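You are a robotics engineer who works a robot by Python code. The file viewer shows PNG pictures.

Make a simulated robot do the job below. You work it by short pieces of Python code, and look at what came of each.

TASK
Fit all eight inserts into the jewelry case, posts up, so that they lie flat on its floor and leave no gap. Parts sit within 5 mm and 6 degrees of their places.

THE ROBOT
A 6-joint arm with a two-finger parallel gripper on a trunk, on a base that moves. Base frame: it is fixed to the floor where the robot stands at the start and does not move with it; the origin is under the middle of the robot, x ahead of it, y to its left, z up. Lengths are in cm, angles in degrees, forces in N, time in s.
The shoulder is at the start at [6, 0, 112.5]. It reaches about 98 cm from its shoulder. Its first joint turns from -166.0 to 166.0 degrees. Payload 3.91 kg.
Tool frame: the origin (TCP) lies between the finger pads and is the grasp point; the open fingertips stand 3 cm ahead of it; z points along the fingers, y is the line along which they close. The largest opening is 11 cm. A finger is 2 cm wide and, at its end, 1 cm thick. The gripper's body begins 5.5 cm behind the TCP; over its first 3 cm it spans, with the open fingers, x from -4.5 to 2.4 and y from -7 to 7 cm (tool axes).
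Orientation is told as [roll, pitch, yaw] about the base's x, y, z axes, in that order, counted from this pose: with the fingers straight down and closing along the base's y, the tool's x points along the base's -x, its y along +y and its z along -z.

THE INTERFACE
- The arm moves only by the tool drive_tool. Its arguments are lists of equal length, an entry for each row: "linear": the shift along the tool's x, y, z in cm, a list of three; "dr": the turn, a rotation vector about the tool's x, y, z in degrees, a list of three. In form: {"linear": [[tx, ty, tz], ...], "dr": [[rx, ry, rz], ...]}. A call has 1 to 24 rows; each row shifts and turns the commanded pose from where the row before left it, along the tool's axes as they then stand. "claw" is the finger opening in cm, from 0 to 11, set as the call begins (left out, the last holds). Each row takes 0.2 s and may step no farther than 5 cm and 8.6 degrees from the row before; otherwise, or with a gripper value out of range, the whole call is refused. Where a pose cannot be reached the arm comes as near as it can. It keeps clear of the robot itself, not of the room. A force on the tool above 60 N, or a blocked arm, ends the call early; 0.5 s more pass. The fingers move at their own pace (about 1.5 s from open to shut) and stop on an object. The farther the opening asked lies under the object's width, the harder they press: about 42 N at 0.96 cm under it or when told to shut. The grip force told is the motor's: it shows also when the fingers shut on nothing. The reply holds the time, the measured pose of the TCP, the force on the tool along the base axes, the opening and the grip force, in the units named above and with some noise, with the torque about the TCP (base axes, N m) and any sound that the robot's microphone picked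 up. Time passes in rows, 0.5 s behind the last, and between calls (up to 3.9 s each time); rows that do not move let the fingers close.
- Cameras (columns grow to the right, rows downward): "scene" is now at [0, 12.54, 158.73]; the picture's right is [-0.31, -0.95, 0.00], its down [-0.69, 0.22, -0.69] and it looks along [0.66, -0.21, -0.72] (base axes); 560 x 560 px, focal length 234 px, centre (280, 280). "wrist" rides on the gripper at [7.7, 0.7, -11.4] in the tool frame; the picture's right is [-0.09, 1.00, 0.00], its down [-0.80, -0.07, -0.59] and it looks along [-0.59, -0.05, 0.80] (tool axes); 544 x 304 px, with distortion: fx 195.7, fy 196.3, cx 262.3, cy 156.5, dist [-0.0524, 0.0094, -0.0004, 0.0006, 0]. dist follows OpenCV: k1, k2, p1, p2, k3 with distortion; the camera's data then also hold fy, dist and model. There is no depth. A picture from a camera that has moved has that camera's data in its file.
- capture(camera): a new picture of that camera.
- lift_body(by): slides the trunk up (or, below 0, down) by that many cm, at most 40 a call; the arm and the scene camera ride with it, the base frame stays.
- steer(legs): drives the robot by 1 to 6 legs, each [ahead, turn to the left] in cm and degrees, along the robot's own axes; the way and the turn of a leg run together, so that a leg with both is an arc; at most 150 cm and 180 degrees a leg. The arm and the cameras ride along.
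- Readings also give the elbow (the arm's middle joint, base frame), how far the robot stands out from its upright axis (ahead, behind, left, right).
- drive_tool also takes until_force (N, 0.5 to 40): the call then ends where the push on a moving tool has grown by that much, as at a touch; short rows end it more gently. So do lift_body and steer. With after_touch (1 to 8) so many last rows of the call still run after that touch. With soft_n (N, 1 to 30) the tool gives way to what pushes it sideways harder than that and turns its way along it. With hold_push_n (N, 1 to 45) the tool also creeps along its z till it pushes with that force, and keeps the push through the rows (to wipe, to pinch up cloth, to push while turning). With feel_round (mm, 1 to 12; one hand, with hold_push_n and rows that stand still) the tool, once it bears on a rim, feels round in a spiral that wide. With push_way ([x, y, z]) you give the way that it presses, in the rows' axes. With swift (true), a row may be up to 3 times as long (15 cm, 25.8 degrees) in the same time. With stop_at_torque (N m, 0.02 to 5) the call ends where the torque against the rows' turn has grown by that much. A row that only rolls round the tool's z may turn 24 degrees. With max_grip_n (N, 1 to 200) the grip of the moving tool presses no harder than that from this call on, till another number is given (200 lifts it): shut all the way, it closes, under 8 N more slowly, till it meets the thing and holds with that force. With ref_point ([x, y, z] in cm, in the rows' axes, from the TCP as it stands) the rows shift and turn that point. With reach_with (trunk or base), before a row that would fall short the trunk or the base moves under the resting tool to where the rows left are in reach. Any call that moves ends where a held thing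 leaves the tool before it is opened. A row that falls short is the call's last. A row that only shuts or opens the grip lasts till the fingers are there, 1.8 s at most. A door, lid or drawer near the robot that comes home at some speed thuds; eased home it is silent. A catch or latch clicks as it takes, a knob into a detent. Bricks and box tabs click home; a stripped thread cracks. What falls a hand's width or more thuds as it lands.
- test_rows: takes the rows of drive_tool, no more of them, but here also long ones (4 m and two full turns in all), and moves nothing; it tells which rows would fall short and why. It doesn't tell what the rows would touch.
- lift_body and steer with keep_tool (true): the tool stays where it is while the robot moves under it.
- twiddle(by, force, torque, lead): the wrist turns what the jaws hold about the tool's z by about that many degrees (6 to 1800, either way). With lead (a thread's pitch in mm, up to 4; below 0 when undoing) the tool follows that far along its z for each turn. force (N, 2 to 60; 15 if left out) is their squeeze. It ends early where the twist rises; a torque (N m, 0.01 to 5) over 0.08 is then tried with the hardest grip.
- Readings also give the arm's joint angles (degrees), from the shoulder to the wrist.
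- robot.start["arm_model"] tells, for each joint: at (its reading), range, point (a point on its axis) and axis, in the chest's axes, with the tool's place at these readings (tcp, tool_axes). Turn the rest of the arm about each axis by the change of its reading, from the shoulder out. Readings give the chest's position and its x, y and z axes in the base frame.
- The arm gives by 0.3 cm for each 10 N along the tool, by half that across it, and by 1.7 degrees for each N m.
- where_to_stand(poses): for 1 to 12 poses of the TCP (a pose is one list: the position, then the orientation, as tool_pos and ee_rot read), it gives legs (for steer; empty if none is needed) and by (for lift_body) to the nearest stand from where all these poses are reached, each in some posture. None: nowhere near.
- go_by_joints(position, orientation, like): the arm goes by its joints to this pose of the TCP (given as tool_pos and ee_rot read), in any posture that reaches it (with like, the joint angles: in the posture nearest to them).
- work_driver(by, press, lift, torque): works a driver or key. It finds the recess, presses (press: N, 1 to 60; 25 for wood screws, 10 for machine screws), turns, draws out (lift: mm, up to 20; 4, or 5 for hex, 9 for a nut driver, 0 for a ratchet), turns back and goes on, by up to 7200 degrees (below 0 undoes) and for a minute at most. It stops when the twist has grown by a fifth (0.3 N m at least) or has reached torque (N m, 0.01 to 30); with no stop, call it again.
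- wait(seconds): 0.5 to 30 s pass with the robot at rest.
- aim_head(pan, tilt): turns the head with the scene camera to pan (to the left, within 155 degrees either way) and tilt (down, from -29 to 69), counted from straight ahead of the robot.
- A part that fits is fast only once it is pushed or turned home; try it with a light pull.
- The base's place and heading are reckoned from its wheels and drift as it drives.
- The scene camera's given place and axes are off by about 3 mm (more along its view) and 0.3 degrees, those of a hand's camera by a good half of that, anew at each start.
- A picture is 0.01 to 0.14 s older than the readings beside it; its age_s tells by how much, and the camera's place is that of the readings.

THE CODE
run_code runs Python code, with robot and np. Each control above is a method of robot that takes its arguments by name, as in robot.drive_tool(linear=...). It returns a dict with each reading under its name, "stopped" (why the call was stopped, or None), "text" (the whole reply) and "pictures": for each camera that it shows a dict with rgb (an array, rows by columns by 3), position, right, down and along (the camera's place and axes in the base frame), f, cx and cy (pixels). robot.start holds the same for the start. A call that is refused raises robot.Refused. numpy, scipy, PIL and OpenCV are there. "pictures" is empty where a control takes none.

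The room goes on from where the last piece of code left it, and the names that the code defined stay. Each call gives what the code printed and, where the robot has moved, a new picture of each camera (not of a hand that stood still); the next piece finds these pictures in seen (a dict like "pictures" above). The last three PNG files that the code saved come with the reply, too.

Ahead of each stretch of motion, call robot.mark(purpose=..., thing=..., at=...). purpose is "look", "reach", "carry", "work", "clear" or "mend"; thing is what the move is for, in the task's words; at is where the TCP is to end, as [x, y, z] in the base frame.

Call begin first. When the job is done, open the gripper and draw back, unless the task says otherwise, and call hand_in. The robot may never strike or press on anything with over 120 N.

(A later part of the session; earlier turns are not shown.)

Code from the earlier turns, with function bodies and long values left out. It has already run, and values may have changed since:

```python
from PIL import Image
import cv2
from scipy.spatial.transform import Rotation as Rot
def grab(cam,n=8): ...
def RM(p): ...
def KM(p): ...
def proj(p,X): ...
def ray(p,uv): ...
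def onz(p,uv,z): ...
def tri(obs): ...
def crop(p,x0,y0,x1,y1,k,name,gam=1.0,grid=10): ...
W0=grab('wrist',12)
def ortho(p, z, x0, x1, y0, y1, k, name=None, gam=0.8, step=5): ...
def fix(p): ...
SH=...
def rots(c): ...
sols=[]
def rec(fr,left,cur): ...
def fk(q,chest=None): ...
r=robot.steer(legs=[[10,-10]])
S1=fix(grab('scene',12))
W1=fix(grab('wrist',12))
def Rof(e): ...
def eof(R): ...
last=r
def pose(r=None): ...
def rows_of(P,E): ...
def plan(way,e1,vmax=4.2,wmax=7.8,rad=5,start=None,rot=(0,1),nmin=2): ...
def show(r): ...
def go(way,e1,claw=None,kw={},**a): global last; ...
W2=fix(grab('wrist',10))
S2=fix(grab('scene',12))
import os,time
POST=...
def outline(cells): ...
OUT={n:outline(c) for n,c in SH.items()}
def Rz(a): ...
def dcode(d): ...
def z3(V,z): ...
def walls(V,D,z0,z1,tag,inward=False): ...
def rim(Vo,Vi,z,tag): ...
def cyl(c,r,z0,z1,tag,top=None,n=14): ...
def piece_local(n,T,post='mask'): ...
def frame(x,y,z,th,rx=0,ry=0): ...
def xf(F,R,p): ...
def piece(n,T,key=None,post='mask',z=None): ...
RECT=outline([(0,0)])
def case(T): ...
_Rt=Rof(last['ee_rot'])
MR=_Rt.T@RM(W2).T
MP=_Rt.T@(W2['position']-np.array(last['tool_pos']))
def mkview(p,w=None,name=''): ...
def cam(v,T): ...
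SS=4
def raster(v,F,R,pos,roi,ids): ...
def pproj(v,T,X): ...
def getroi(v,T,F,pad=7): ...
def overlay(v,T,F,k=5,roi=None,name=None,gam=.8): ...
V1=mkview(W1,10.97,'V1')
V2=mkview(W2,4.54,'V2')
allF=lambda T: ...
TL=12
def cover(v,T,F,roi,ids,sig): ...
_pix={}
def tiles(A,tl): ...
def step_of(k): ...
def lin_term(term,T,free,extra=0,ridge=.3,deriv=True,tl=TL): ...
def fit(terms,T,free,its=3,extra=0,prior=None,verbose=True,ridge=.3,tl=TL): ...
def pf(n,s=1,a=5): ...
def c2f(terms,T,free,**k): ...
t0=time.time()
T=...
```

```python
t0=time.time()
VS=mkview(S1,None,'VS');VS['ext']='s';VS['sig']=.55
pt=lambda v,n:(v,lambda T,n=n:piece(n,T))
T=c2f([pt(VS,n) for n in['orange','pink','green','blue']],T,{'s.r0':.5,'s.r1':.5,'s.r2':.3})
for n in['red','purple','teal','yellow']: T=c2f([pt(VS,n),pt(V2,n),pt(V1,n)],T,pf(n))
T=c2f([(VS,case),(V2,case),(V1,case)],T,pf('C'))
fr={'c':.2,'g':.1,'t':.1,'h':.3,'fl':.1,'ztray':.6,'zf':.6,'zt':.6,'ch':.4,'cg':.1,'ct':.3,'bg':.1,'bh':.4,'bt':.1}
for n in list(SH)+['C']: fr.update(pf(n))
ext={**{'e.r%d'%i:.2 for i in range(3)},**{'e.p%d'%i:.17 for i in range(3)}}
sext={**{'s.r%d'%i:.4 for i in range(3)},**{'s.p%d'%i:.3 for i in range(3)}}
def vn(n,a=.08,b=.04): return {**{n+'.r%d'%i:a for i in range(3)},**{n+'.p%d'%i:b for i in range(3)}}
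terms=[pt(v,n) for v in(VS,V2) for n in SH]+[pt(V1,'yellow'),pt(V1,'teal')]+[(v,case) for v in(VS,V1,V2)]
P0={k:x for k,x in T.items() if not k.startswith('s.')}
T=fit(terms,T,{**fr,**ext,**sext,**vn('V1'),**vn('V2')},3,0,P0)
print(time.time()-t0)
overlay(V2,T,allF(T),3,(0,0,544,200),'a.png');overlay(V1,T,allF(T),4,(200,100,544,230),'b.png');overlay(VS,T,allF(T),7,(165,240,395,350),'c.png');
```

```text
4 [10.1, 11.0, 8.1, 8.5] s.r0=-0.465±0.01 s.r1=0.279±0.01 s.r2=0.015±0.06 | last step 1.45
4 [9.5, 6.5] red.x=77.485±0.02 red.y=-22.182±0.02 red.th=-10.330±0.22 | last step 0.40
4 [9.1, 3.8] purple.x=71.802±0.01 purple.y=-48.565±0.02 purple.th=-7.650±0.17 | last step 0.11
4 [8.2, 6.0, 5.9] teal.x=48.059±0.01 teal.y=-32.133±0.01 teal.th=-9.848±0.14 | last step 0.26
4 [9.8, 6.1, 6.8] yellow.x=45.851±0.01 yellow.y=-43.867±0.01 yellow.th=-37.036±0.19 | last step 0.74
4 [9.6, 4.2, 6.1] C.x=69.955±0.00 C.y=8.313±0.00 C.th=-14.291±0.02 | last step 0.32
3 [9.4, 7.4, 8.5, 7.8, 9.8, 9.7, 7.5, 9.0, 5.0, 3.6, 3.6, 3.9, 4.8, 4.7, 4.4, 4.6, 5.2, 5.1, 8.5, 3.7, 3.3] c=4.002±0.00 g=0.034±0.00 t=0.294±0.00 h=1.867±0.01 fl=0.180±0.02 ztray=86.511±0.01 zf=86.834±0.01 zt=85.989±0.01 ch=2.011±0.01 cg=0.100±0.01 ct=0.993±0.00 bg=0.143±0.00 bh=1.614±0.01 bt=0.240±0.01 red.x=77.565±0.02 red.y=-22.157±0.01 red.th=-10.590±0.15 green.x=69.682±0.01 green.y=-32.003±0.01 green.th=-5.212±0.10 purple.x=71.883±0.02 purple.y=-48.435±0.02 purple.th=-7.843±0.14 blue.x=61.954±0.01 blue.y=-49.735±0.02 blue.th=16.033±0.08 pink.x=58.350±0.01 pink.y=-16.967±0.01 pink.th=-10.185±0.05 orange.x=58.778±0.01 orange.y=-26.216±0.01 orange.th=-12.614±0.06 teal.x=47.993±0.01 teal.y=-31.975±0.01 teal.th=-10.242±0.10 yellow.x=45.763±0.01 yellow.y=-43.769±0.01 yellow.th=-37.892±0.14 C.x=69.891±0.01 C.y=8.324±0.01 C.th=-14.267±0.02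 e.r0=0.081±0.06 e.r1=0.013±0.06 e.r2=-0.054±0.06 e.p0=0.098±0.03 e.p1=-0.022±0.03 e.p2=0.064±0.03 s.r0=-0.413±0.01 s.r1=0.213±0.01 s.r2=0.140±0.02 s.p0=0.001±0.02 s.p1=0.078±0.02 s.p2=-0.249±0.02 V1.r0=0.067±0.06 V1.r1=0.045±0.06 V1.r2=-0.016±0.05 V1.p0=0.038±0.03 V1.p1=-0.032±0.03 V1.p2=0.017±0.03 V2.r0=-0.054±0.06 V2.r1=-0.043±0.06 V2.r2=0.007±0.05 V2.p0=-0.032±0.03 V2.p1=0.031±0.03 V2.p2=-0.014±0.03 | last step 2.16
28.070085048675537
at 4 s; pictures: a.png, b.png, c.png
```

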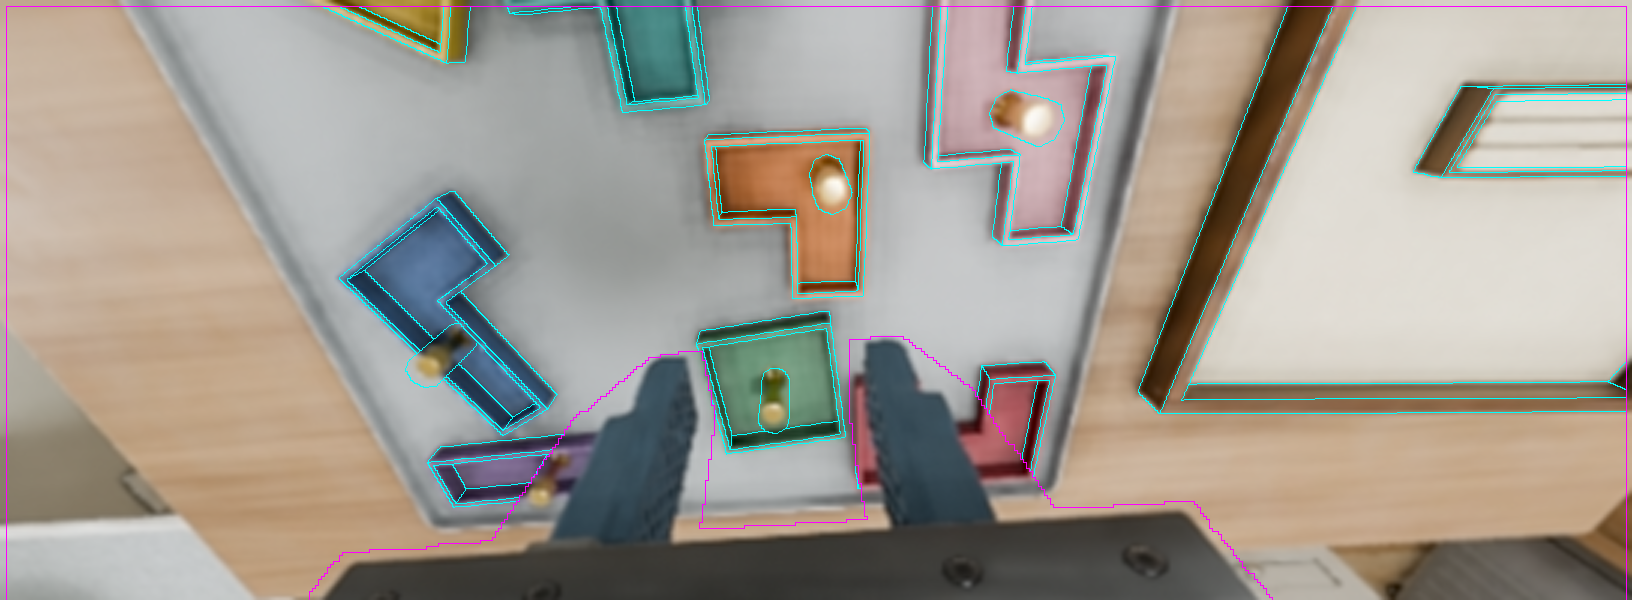

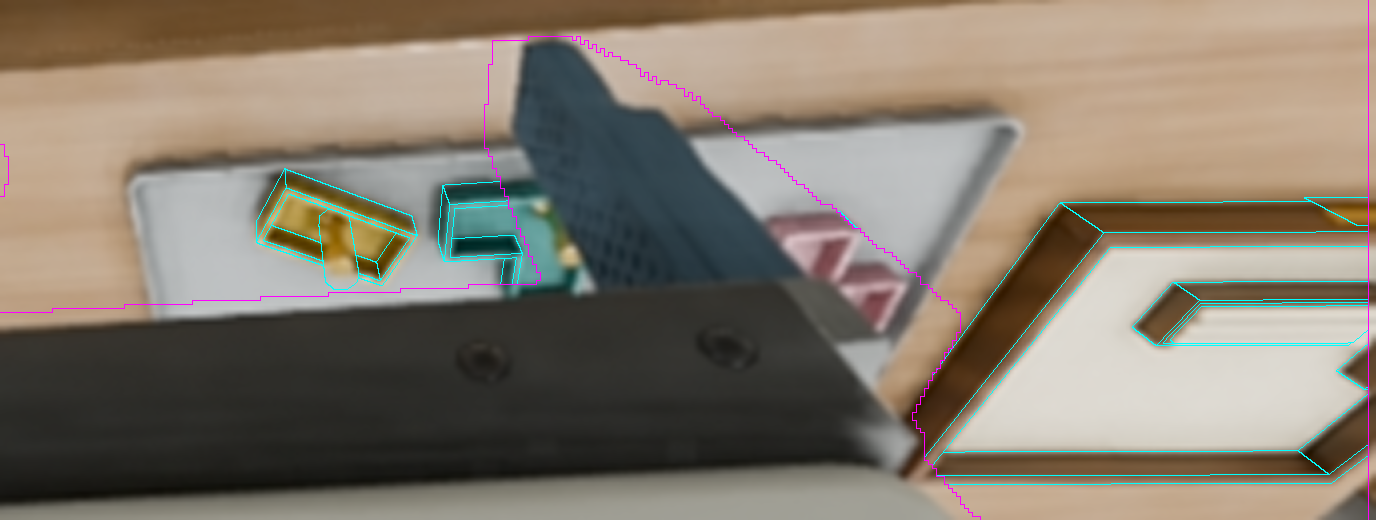

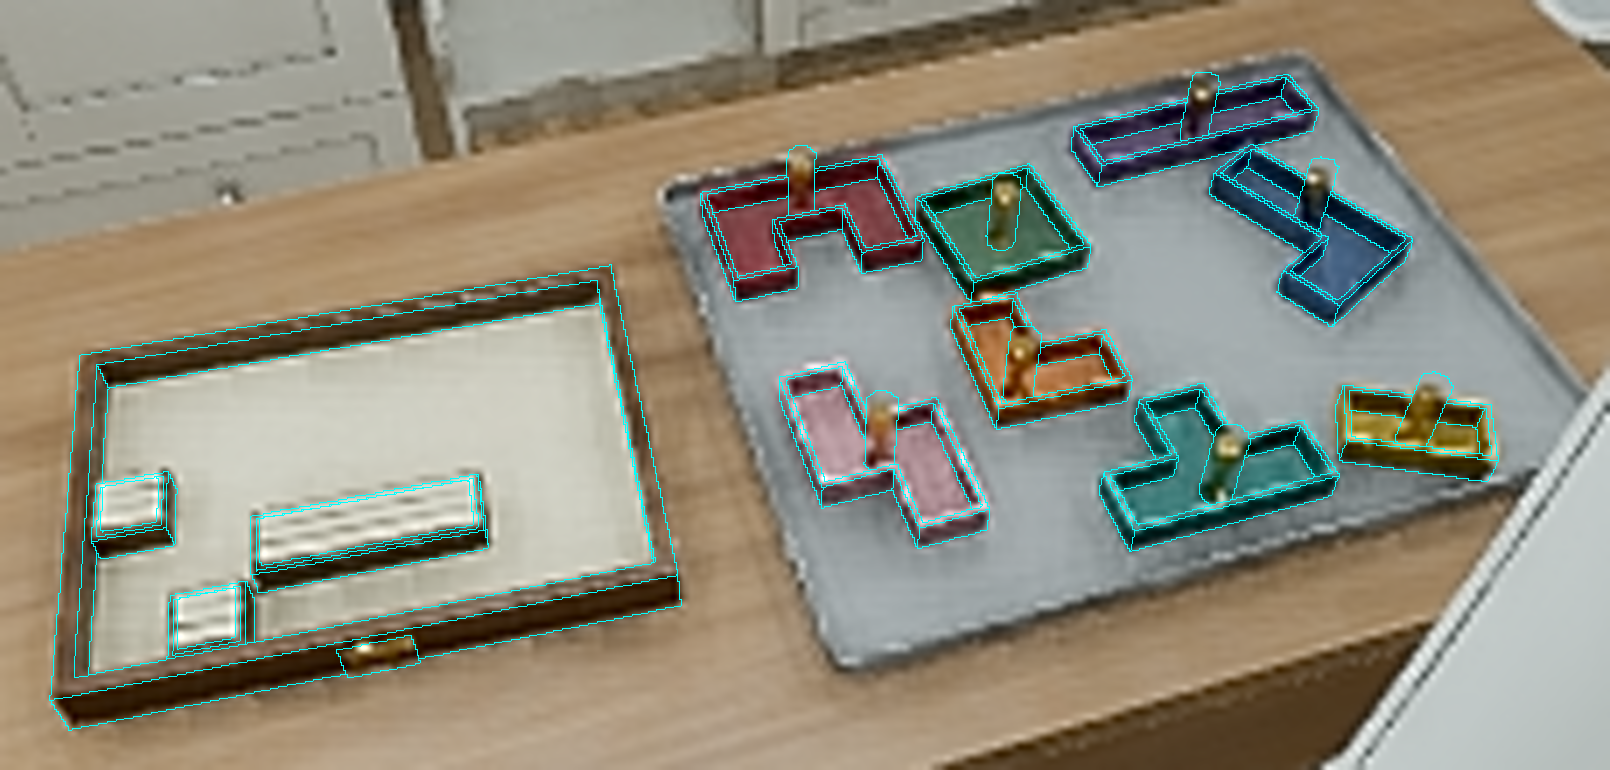

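```python
robot.mark(purpose='reach',thing='red U insert',at=[77.6,-22.2,96])
go([[77.57,-22.16,101],[77.57,-22.16,96]],[0,0,-10.6],claw=4.0)
VW={'V1':V1,'V2':V2}
def snap(name,n=8):
    v=mkview(fix(grab('wrist',n)),last['gripper_width'],name);v['read']=last;VW[name]=v
    Rt=v['R'].T@MR.T; print(name,'cam->tool',(v['pos']-Rt@MP).round(2),eof(Rt).round(2));return v
V3=snap('V3')
T3=c2f([pt(V3,'red')],T,pf('red'))
overlay(V3,T3,allF(T3),3,(0,0,544,200),'a.png');crop(V3['p'],170,40,370,180,7,'b.png',.8);
```

```text
{'stopped': None, 'time_s': 6.2, 'tool_pos': [77.57, -22.16, 95.88], 'ee_rot': [0.1, 0.0, -10.9], 'ft_force': [-0.3, -0.3, -0.1], 'moment': [0.04, 0.06, 0.02], 'gripper_width': 4.02, 'grip_force': 0.0, 'joint angles': [9.1, 49.8, 0.0, 76.6, 0.1, 53.4, -7.9]}
V3 cam->tool [ 77.53 -22.47  95.96] [ -0.05  -0.09 -10.91]
4 [3.0] red.x=77.343±0.01 red.y=-21.963±0.01 red.th=-8.384±0.08 | last step 0.48
at 6 s; pictures: scene, wrist, a.png, b.png
```

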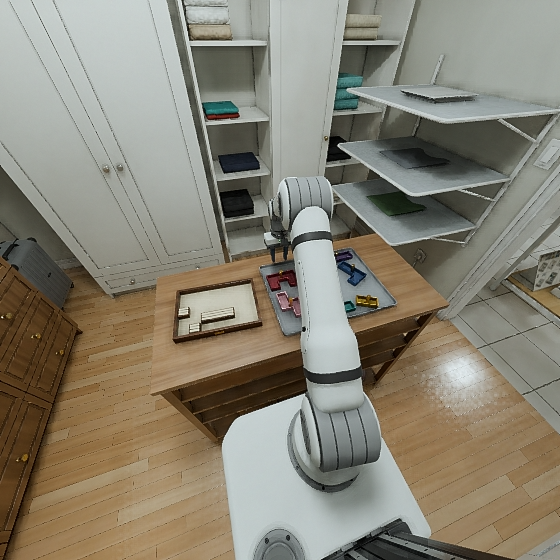

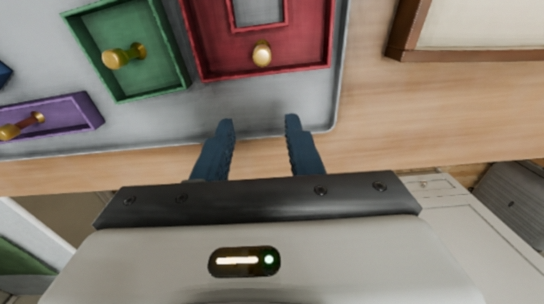

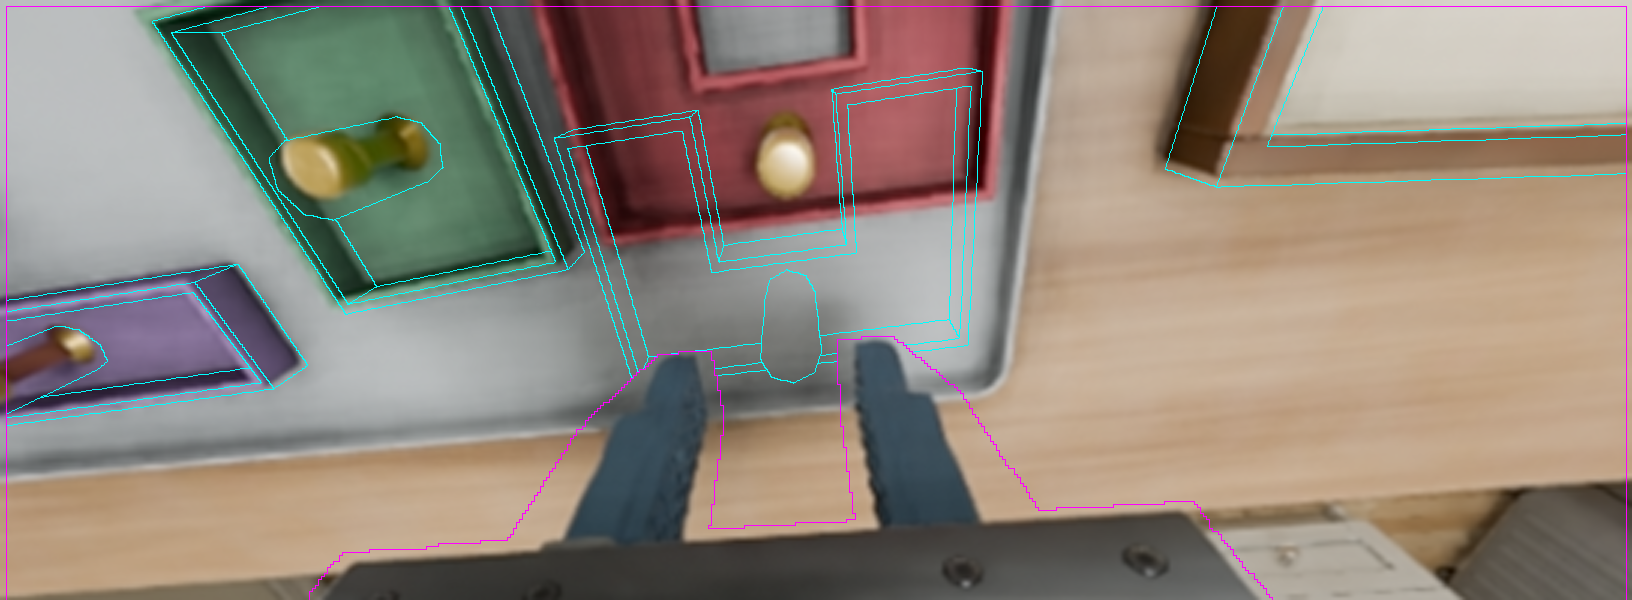

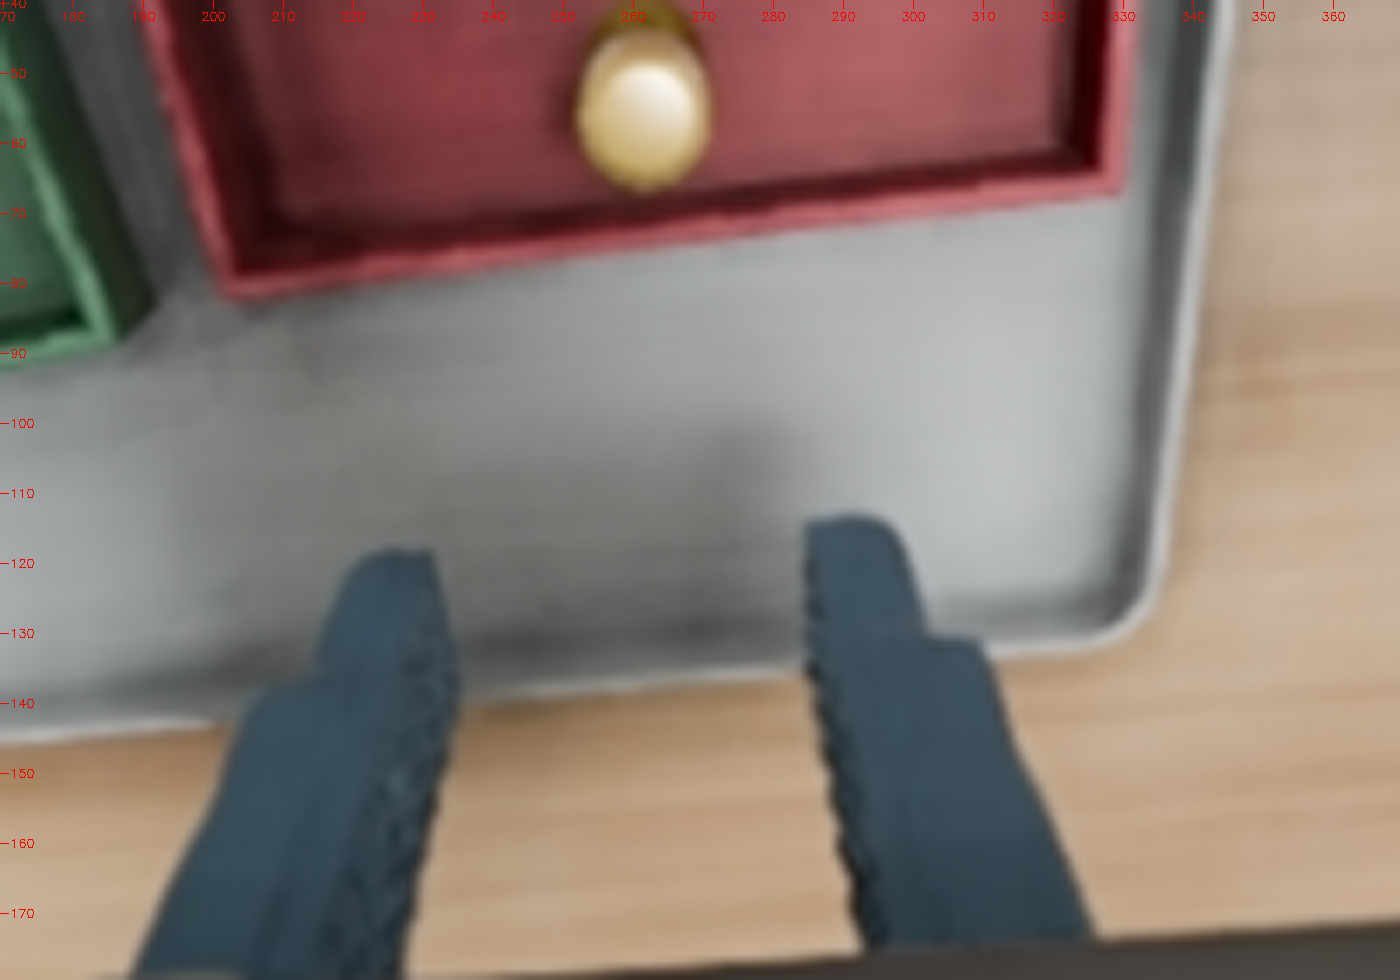

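```python
print(last['text'])
S3=fix(grab('scene',10));VS3=mkview(S3,None,'VS3');VS3['ext']='s';VS3['sig']=.55
X=onz(V3['p'],[(261.6,56)],91.3)[0];print(X)
T3=dict(T);T3['red.x'],T3['red.y'],T3['red.th']=X[0],X[1],-10.5
T3=c2f([pt(V3,'red')],T3,pf('red'))
for n in['green','purple']: T3=c2f([pt(V3,n)],T3,pf(n))
overlay(V3,T3,allF(T3),3,(0,0,544,200),'a.png');overlay(VS3,T3,allF(T3),7,(165,240,395,350),'c.png');
print(np.abs(robot.capture(camera='wrist')['pictures']['wrist']['rgb']-V3['p']['rgb']).mean())
```

```text
time_s: 6.2
tool_pos: [77.57, -22.16, 95.88]
ee_rot: [0.1, 0.0, -10.9]
ft_force: [-0.3, -0.3, -0.1]
moment: [0.04, 0.06, 0.02]
gripper_width: 4.02
grip_force: 0.0
joint angles: [9.1, 49.8, 0.0, 76.6, 0.1, 53.4, -7.9]
elbow: [47.21, -11.79, 135.52]
joints allow a turn about the tool's z of: [180.0, -160.0]
trunk travel left (down, up): [-55.0, 6.0]
robot x, y, heading: [10.13, -0.46, -9.5]
stands out: [75.2, 26.0, 26.3, 26.3]
chest position: [10.12, -0.28, 112.52]
chest axes: [[0.9859, -0.1671, -0.0001], [0.1671, 0.9859, -0.0001], [0.0002, 0.0001, 1.0]]
head pan, tilt: [-17.9, 46.2]
[ 72.59065088 -20.81565825  91.3       ]
4 [4.1] red.x=72.708±0.00 red.y=-20.722±0.00 red.th=-9.361±0.05 | last step 0.04
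4 [3.3] green.x=69.452±0.00 green.y=-32.223±0.00 green.th=-5.334±0.05 | last step 0.05
4 [3.2] purple.x=71.723±0.00 purple.y=-48.545±0.01 purple.th=-8.094±0.04 | last step 0.14
2.870157751628612
at 6 s; pictures: a.png, c.png
```

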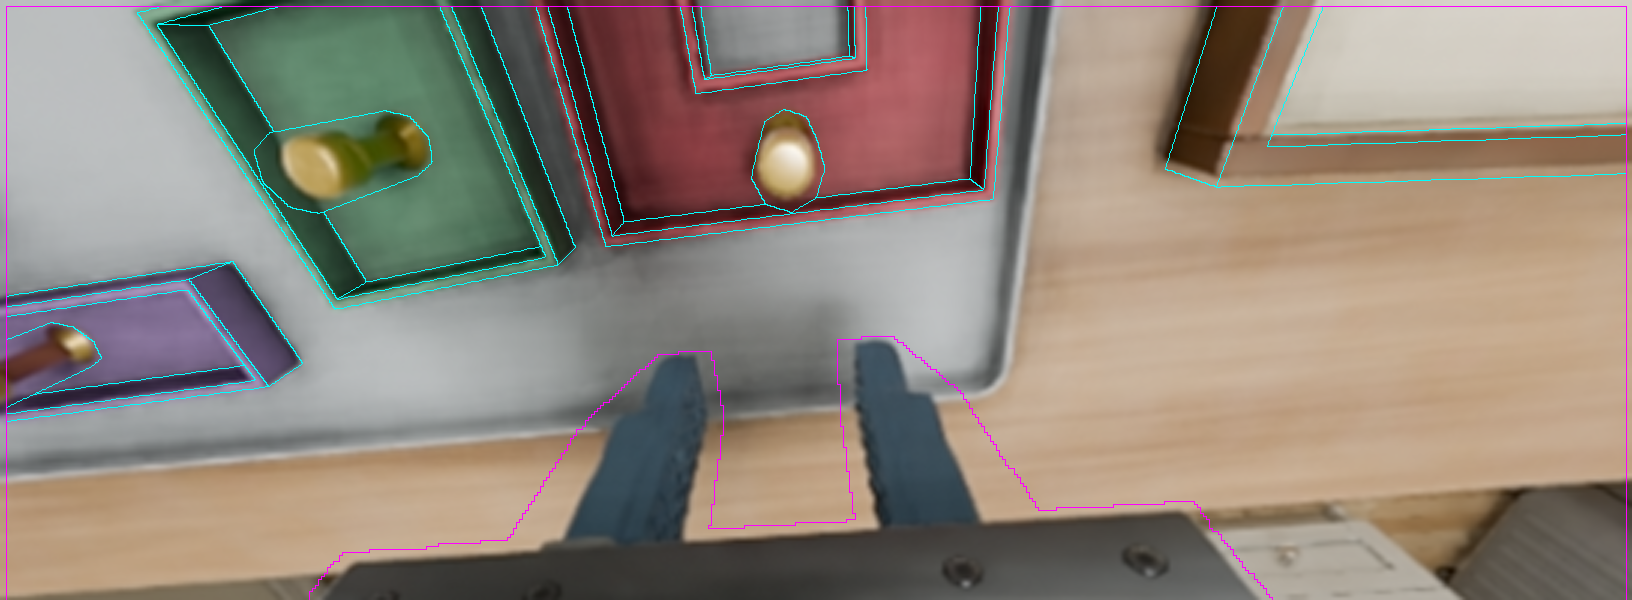

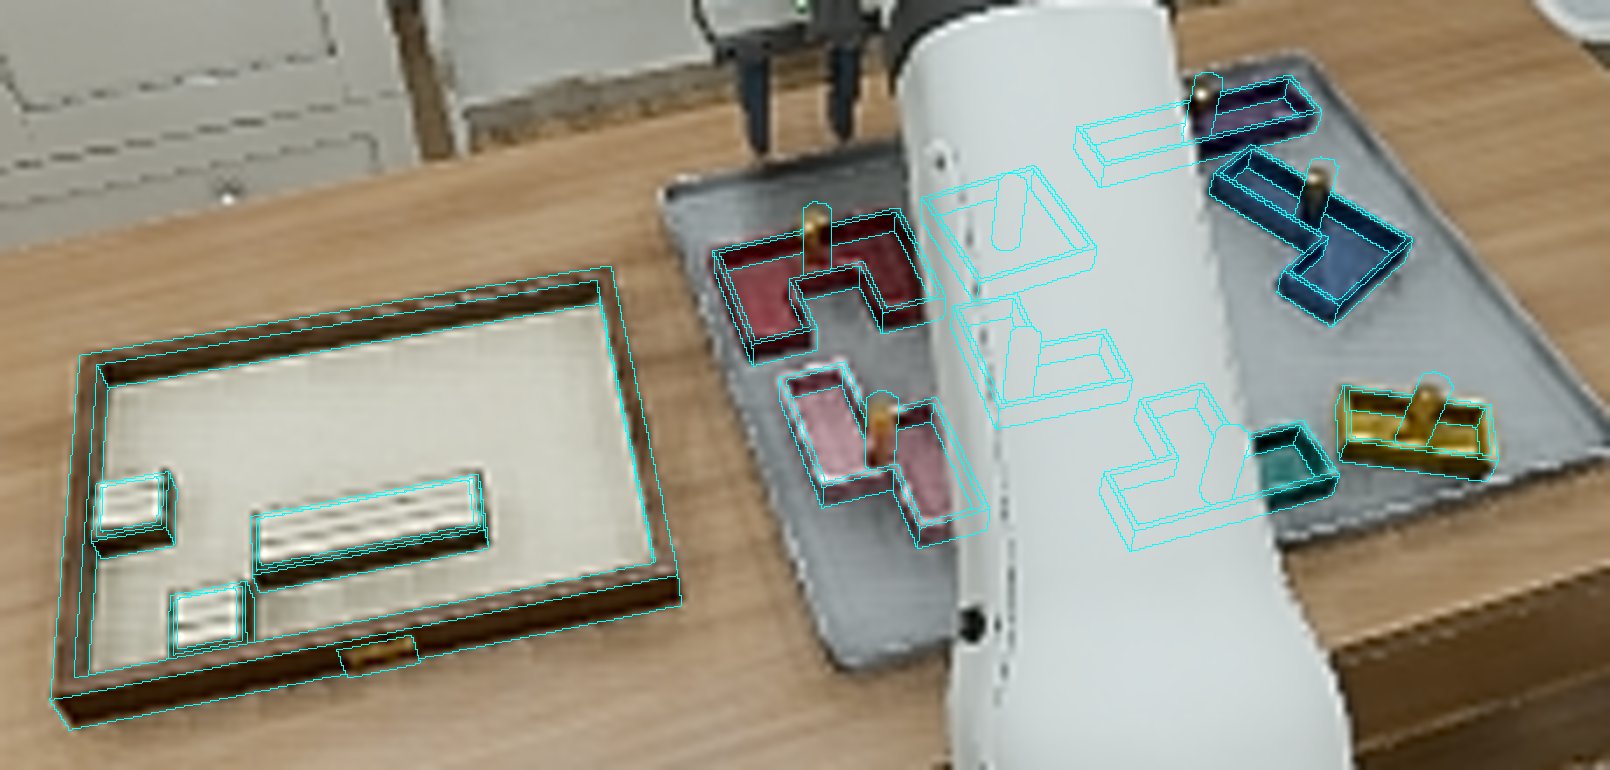

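```python
print(last['pictures'].keys(), {k:v for k,v in seen['wrist'].items() if k!='rgb'})
c_=robot.capture(camera='wrist');print(c_['text'],c_['taken']);print({k:v for k,v in c_['pictures']['wrist'].items() if k!='rgb'})
def fkw(r):
    p,R,_=fk(r['joint angles']);A=np.array(r['chest axes']).T;return A@p+r['chest position'],eof(A@R)
for r_,p in[(robot.start,W0),(r,W1),(last,V3['p'])]:
    Rt=RM(p).T@MR.T
    print(r_['tool_pos'],r_['ee_rot'],'fk',*[x.round(2) for x in fkw(r_)],'cam',(p['position']-Rt@[7.7,.7,-11.4]).round(2),eof(Rt).round(2))
```

```text
dict_keys([]) {'position': array([ 70.06, -20.08, 107.39]), 'right': array([2.761e-01, 9.612e-01, 5.000e-04]), 'down': array([ 0.7716, -0.222 ,  0.5961]), 'along': array([ 0.5731, -0.1641, -0.8028]), 'f': 195.7, 'cx': 262.3, 'cy': 156.5, 'fy': 196.3, 'dist': array([-0.0524,  0.0094, -0.0004,  0.0006,  0.    ]), 'model': 'radial', 'age_s': 0.032}
taken 
{'position': array([ 70.06, -20.08, 107.39]), 'right': array([2.761e-01, 9.612e-01, 5.000e-04]), 'down': array([ 0.7716, -0.222 ,  0.5961]), 'along': array([ 0.5731, -0.1641, -0.8028]), 'f': 195.7, 'cx': 262.3, 'cy': 156.5, 'fy': 196.3, 'dist': array([-0.0524,  0.0094, -0.0004,  0.0006,  0.    ]), 'model': 'radial', 'age_s': 0.032}
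[23.74, -40.29, 111.3] [0.0, 0.1, 0.0] fk [ 23.72 -40.2  111.32] [-0.   -0.   -0.11] cam [ 23.63 -40.06 111.35] [-0.05 -0.03  0.14]
[26.7, -44.0, 111.27] [0.0, 0.0, -9.6] fk [ 26.88 -43.86 111.36] [ 0.    0.02 -9.61] cam [ 26.72 -43.92 111.36] [-0.1  -0.01 -9.58]
[77.57, -22.16, 95.88] [0.1, 0.0, -10.9] fk [ 77.67 -22.15  96.05] [  0.05  -0.2  -10.89] cam [ 77.5  -22.24  96.  ] [ -0.05  -0.09 -10.91]
at 6 s; pictures: none, as the robot has not moved
```

```python
MP=np.array([7.7,.7,-11.4])
T=dict(T3)
for k in list(T):
    if k[:2] in('V1','V2') : del T[k]
fr={'c':.005,'g':.1,'t':.1,'h':.3,'fl':.1,'ztray':.6,'zf':.6,'zt':.6,'ch':.4,'cg':.1,'ct':.3,'bg':.1,'bh':.4}
T['c']=4.
for n in list(SH)+['C']: fr.update(pf(n))
terms=[pt(V2,n) for n in SH if n!='red']+[pt(V1,'yellow'),pt(V1,'teal')]+[pt(V3,n) for n in('red','green','purple')]+[(v,case) for v in(V1,V2,V3)]
P0={k:x for k,x in T.items() if not k.startswith('e.')}
t0=time.time()
T=fit(terms,T,{**fr,**ext,**vn('V1',.08,.06),**vn('V2',.08,.06),**vn('V3',.08,.06)},6,0,P0);print(time.time()-t0)
T['ph']=4.7
T=fit([(v,lambda T,n=n:piece(n,T,post='fit')) for v,n in[(V3,'green'),(V3,'red'),(V3,'purple'),(V2,'blue')]],T,{'ph':.5,'pr':.2,'hh':.4,'sr':.2},6)
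overlay(V3,T,[f for n in('green','red','purple') for f in piece(n,T,post='fit')],5,(0,0,345,150),'a.png');crop(V3['p'],85,25,165,85,12,'b.png',.7);
```

```text
6 [4.1, 4.1, 3.8, 3.8, 4.1, 3.9, 4.2, 5.5, 4.5, 3.2, 2.8, 3.2, 3.0, 3.2, 2.6] c=4.015±0.00 g=0.051±0.00 t=0.283±0.00 h=1.974±0.01 fl=0.227±0.01 ztray=86.554±0.01 zf=86.798±0.01 zt=85.942±0.01 ch=2.062±0.01 cg=0.108±0.01 ct=0.949±0.00 bg=0.143±0.00 bh=1.667±0.01 red.x=72.712±0.01 red.y=-20.588±0.01 red.th=-9.219±0.04 green.x=69.518±0.01 green.y=-32.010±0.01 green.th=-4.938±0.04 purple.x=71.812±0.01 purple.y=-48.329±0.01 purple.th=-8.092±0.03 blue.x=61.874±0.01 blue.y=-49.724±0.01 blue.th=16.064±0.07 pink.x=58.254±0.01 pink.y=-17.039±0.01 pink.th=-10.300±0.04 orange.x=58.707±0.01 orange.y=-26.224±0.01 orange.th=-12.540±0.06 teal.x=47.873±0.01 teal.y=-31.974±0.01 teal.th=-9.960±0.10 yellow.x=45.713±0.01 yellow.y=-43.727±0.01 yellow.th=-37.933±0.14 C.x=69.837±0.01 C.y=8.288±0.01 C.th=-14.275±0.02 e.r0=0.062±0.05 e.r1=0.015±0.05 e.r2=-0.141±0.05 e.p0=0.163±0.04 e.p1=-0.051±0.03 e.p2=0.076±0.03 V1.r0=0.023±0.05 V1.r1=-0.007±0.05 V1.r2=-0.027±0.05 V1.p0=0.051±0.04 V1.p1=-0.025±0.03 V1.p2=0.047±0.04 V2.r0=-0.076±0.05 V2.r1=-0.114±0.05 V2.r2=0.083±0.05 V2.p0=-0.099±0.03 V2.p1=-0.009±0.03 V2.p2=-0.043±0.03 V3.r0=0.063±0.05 V3.r1=0.124±0.05 V3.r2=-0.078±0.05 V3.p0=0.068±0.04 V3.p1=0.028±0.03 V3.p2=0.005±0.03 | last step 0.31
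34.86112999916077
6 [3.0, 3.3, 3.3, 3.9] ph=4.489±0.01 pr=0.694±0.00 hh=1.294±0.02 sr=0.417±0.01 | last step 0.15
at 6 s; pictures: a.png, b.png
```

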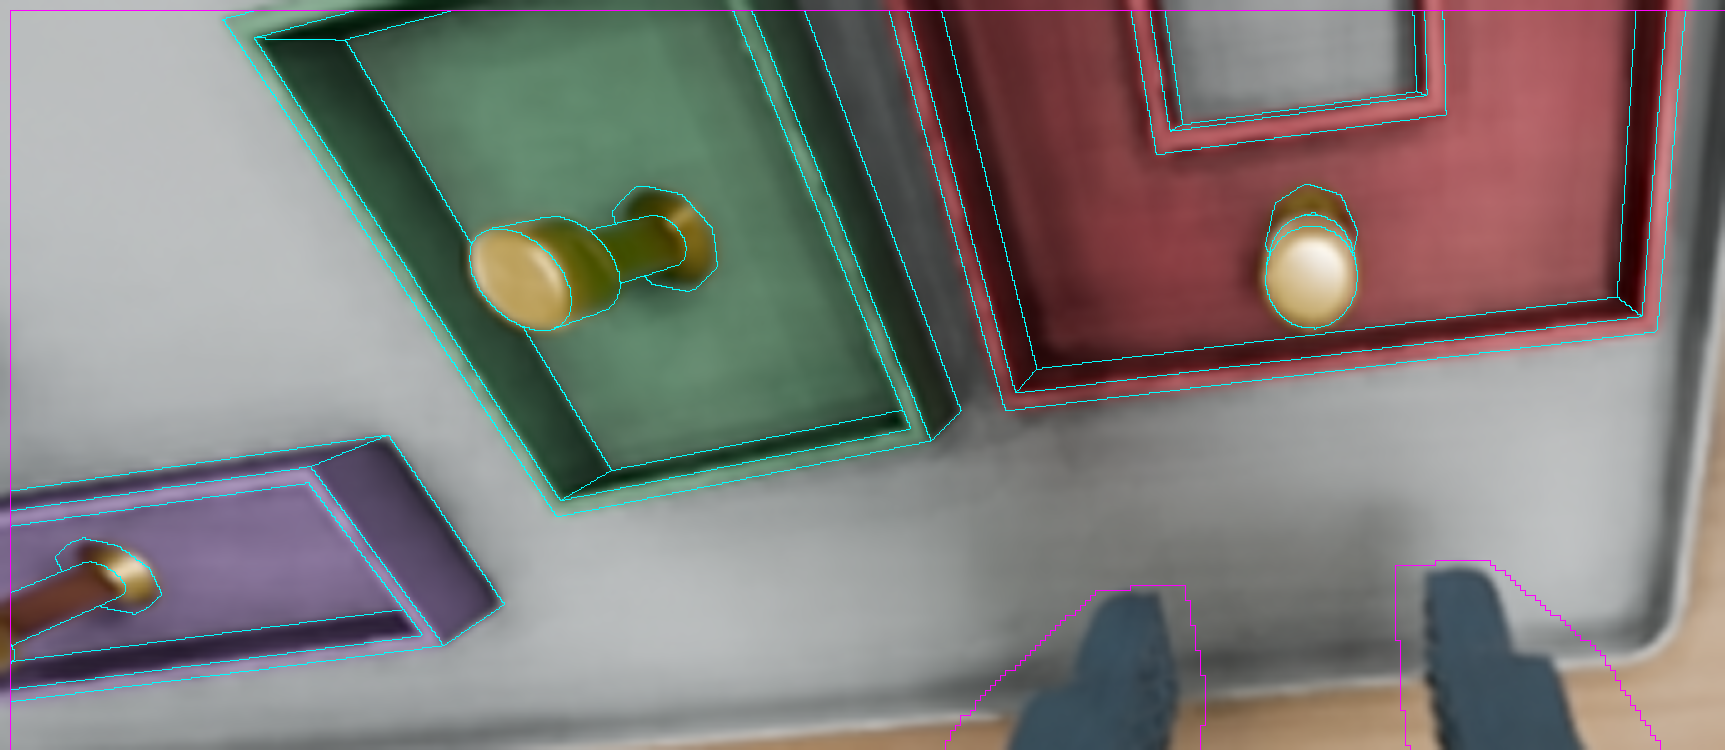

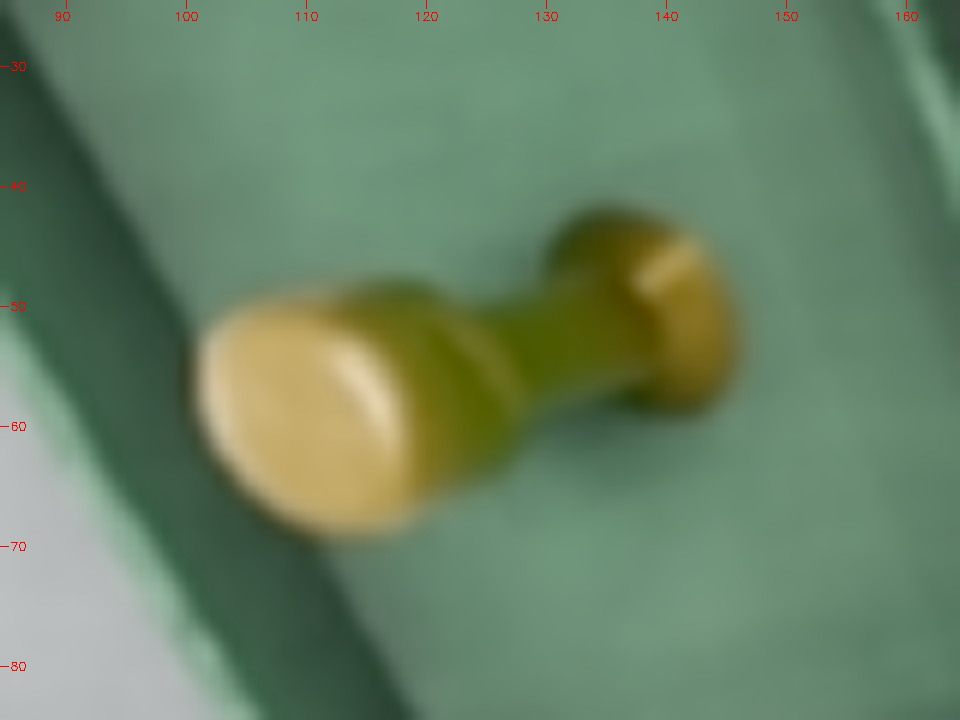

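```python
def toolpose(v,T):
    # tool pose implied by the fitted camera pose and the fitted mount
    R,pos=cam(v,T)
    dR=Rot.from_rotvec([T.get('e.r%d'%i,0) for i in range(3)],degrees=True).as_matrix();dp=np.array([T.get('e.p%d'%i,0) for i in range(3)])
    Rt=R.T@(MR@dR).T; return pos-Rt@(MP+MR@dp),Rt
print(toolpose(V3,T)[0],eof(toolpose(V3,T)[1]))
pT=dict(V3['p'],position=MP,right=MR[:,0],down=MR[:,1],along=MR[:,2])
for uv in[(231.5,118.3),(284.7,114)]: print(onz(pT,[uv],3))
crop(V3['p'],205,105,315,175,12,'a.png',.8,5);crop(W1,150,100,370,180,7,'b.png',.8,10);
```

```text
[ 77.54332951 -22.14859641  96.00616324] [ 8.39370781e-03 -2.97039070e-02 -1.07736534e+01]
[[ 1.04577494 -2.32223626  3.        ]]
[[1.03126205 1.94270467 3.        ]]
at 6 s; pictures: a.png, b.png
```

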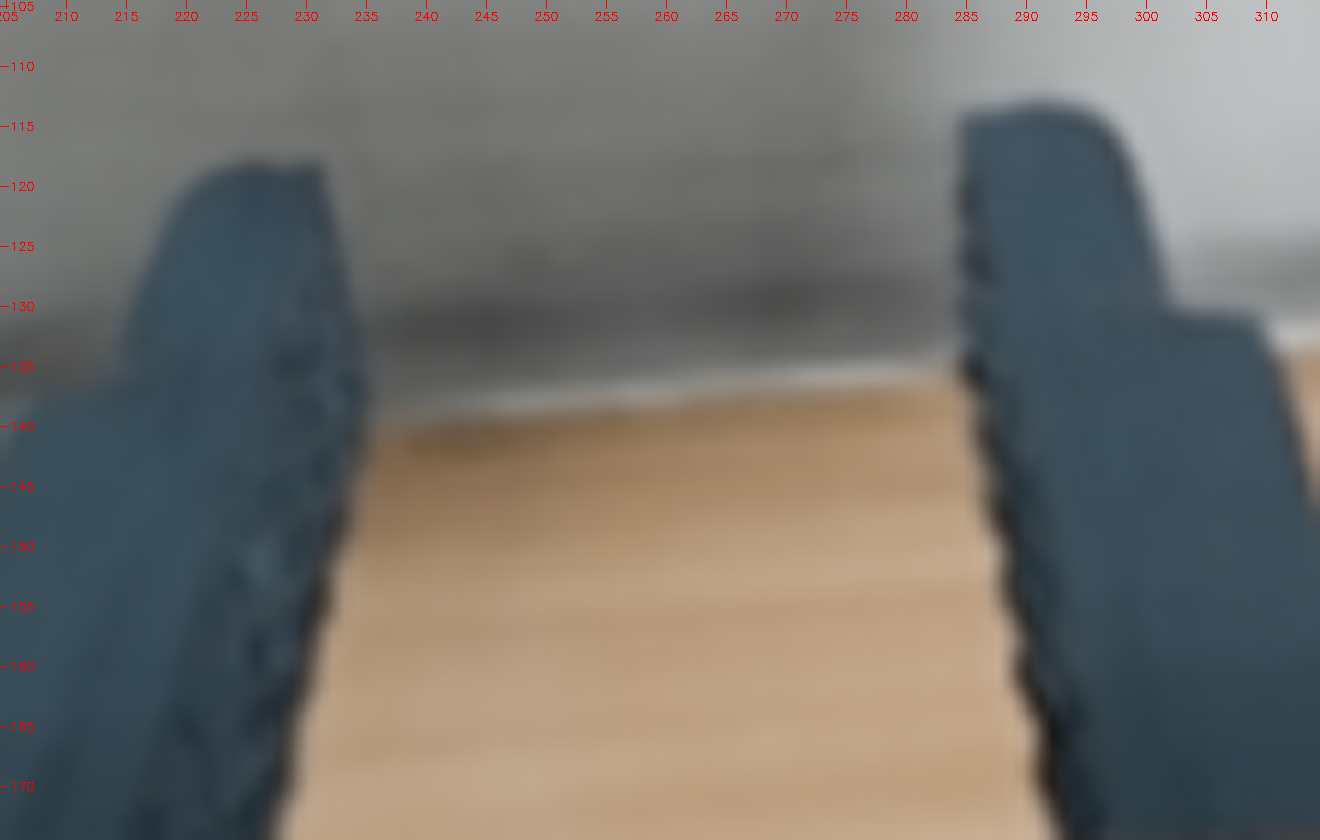

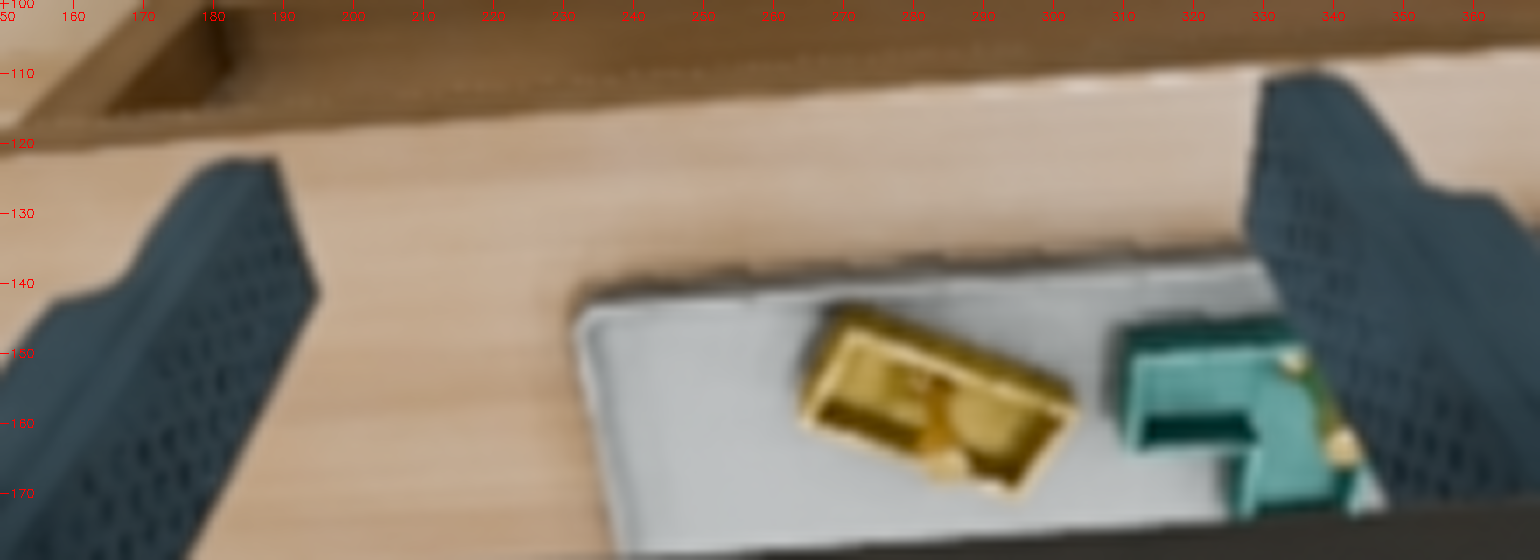

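```python
def est(v,T):
    p,R=toolpose(v,T);return p,eof(R)
ZG=92.1
tg=[T['red.x'],T['red.y']]
robot.mark(purpose='reach',thing='red U insert',at=[*tg,ZG])
go([[*tg,95.2],[*tg,ZG]],[0,0,T['red.th']],claw=3.2,start=est(V3,T),vmax=2.2,rad=2.5)
V4=snap('V4')
T=fit([pt(V4,'green'),pt(V4,'purple'),(V4,case)],T,vn('V4',.12,.1),5)
T4=c2f([pt(V4,'red')],T,pf('red'));print(est(V4,T))
overlay(V4,T4,allF(T4),3,(0,0,544,200),'a.png');
```

```text
{'stopped': None, 'time_s': 7.7, 'tool_pos': [72.7, -20.57, 92.05], 'ee_rot': [0.0, -0.2, -9.3], 'ft_force': [0.7, -0.6, -0.8], 'moment': [0.0, 0.05, 0.0], 'gripper_width': 3.25, 'grip_force': 0.1, 'joint angles': [9.1, 46.9, 0.0, 90.0, 0.1, 42.8, -9.5]}
V4 cam->tool [ 72.72 -20.59  92.13] [-0.   -0.25 -9.14]
5 [3.3, 4.3, 2.2] V4.r0=-0.065±0.01 V4.r1=-0.349±0.01 V4.r2=0.231±0.00 V4.p0=0.181±0.01 V4.p1=-0.034±0.00 V4.p2=0.047±0.00 | last step 0.20
2 [3.5] red.x=72.815±0.00 red.y=-20.631±0.00 red.th=-9.768±0.02 | last step 0.10
(array([ 72.75677773, -20.49955711,  92.08533182]), array([-0.15150585, -0.30587561, -9.53421341]))
at 8 s; pictures: scene, wrist, a.png
```

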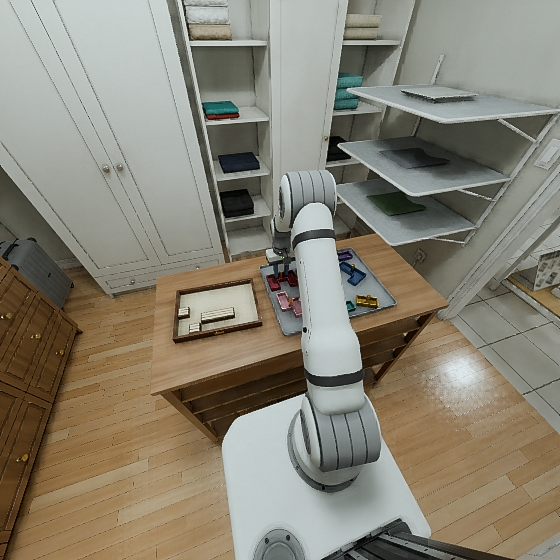

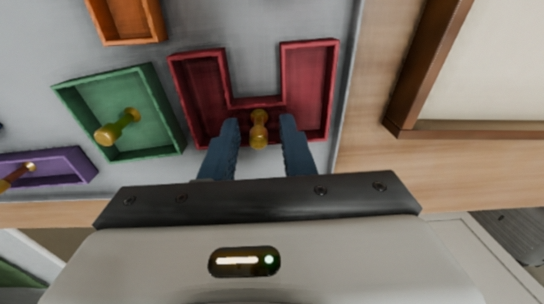

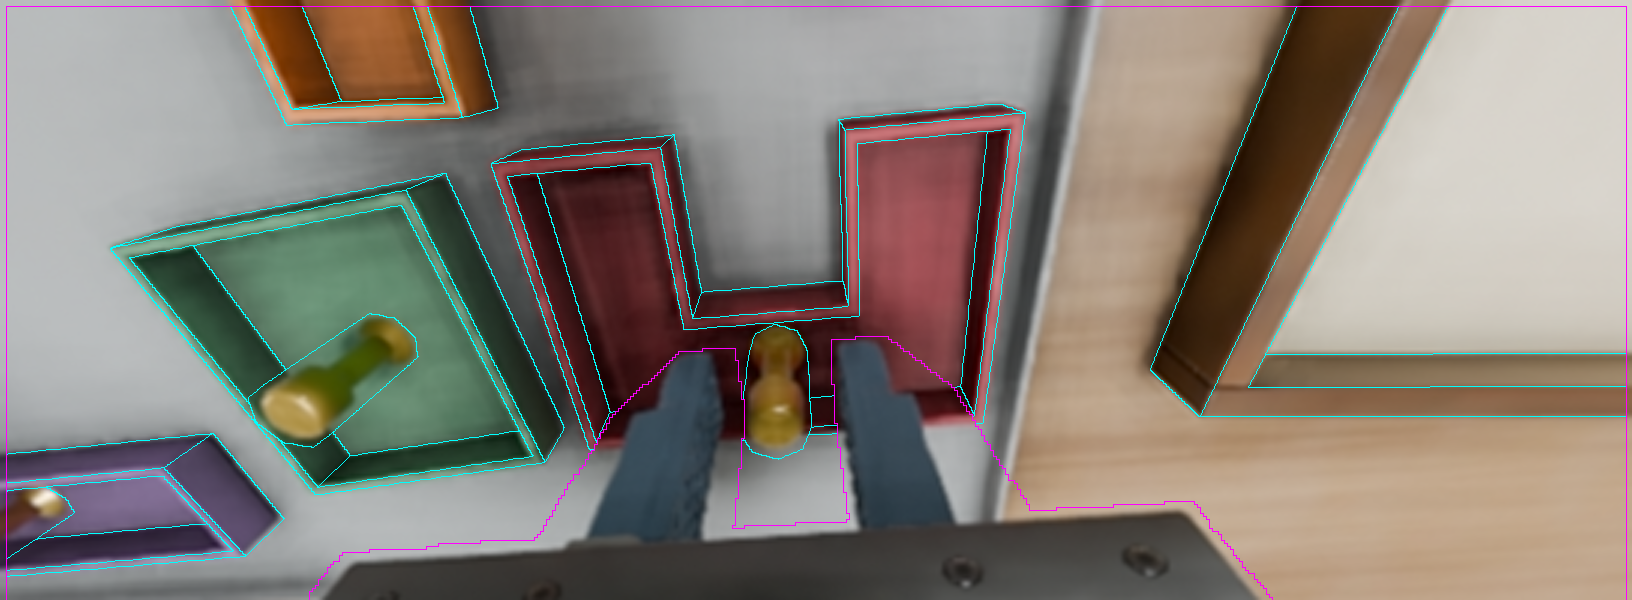

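```python
TGT={'red':((1.5,4.5),0),'green':((4,4),0),'yellow':((6,4.5),0),'purple':((4,.5),0),'orange':((.5,1.5),-90),'blue':((2.5,2.5),-90),'pink':((5.5,3),90),'teal':((6.5,1.5),90)}
# check targets against the tiling
for n,((a,b),k) in TGT.items():
    cc={tuple(np.floor(Rz(k)[:2,:2]@(np.array(c)+.5-POST[n])+[a,b]).astype(int)) for c in SH[n]}
    assert cc==set(sols[0][n][1]),n
def target(n,T,off=(0,0),k=None):
    (a,b),k0=TGT[n];R,p=frame(T['C.x'],T['C.y'],0,T['C.th'])
    return (R@[(a-3.5)*T['c']+off[0],(b-2.5)*T['c']+off[1],0]+p)[:2],T['C.th']+(k0 if k is None else k)
def grip(c=0.3,n=5):
    global last
    last=robot.drive_tool(linear=[[0,0,0]],dr=[[0,0,0]],claw=c);show(last);return last
robot.mark(purpose='reach',thing='red U insert',at=[72.7,-20.6,ZG])
grip()
if 1.0<last['gripper_width']<1.6 and last['grip_force']>15:
    V5=snap('V5')
    p0,e0=est(V4,T);tg,th=target('red',T);dz=p0[2]-T['ztray']
    ZH=T['zf']+T['ch']+dz+1.0
    robot.mark(purpose='carry',thing='red U insert',at=[*tg,T['zf']+dz])
    go([[p0[0],p0[1],p0[2]+7],[*tg,p0[2]+7],[*tg,ZH]],[0,0,th-(T4['red.th']-e0[2])],start=(p0,e0),rot=(.15,.85),rad=3.5)
    V6=snap('V6');crop(V6['p'],100,0,444,190,4.5,'a.png',.8,20)
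```

```text
{'stopped': None, 'time_s': 8.7, 'tool_pos': [72.74, -20.59, 92.04], 'ee_rot': [0.0, -0.2, -9.3], 'ft_force': [0.0, 0.1, -0.2], 'moment': [0.0, 0.03, -0.01], 'gripper_width': 1.23, 'grip_force': 41.7, 'joint angles': [9.1, 47.0, 0.0, 89.9, 0.1, 42.9, -9.5]}
V5 cam->tool [ 72.76 -20.61  92.12] [-0.03 -0.24 -9.14]
{'stopped': None, 'time_s': 11.8, 'tool_pos': [79.49, 13.94, 95.49], 'ee_rot': [0.2, 0.3, -14.0], 'ft_force': [0.1, 0.9, 0.0], 'moment': [-0.01, -0.01, 0.01], 'gripper_width': 1.23, 'grip_force': 41.8, 'joint angles': [-23.1, 50.7, 0.0, 75.7, 0.3, 53.7, 27.3]}
V6 cam->tool [79.45 13.88 95.45] [  0.05   0.18 -13.88]
at 12 s; pictures: scene, wrist, a.png
```

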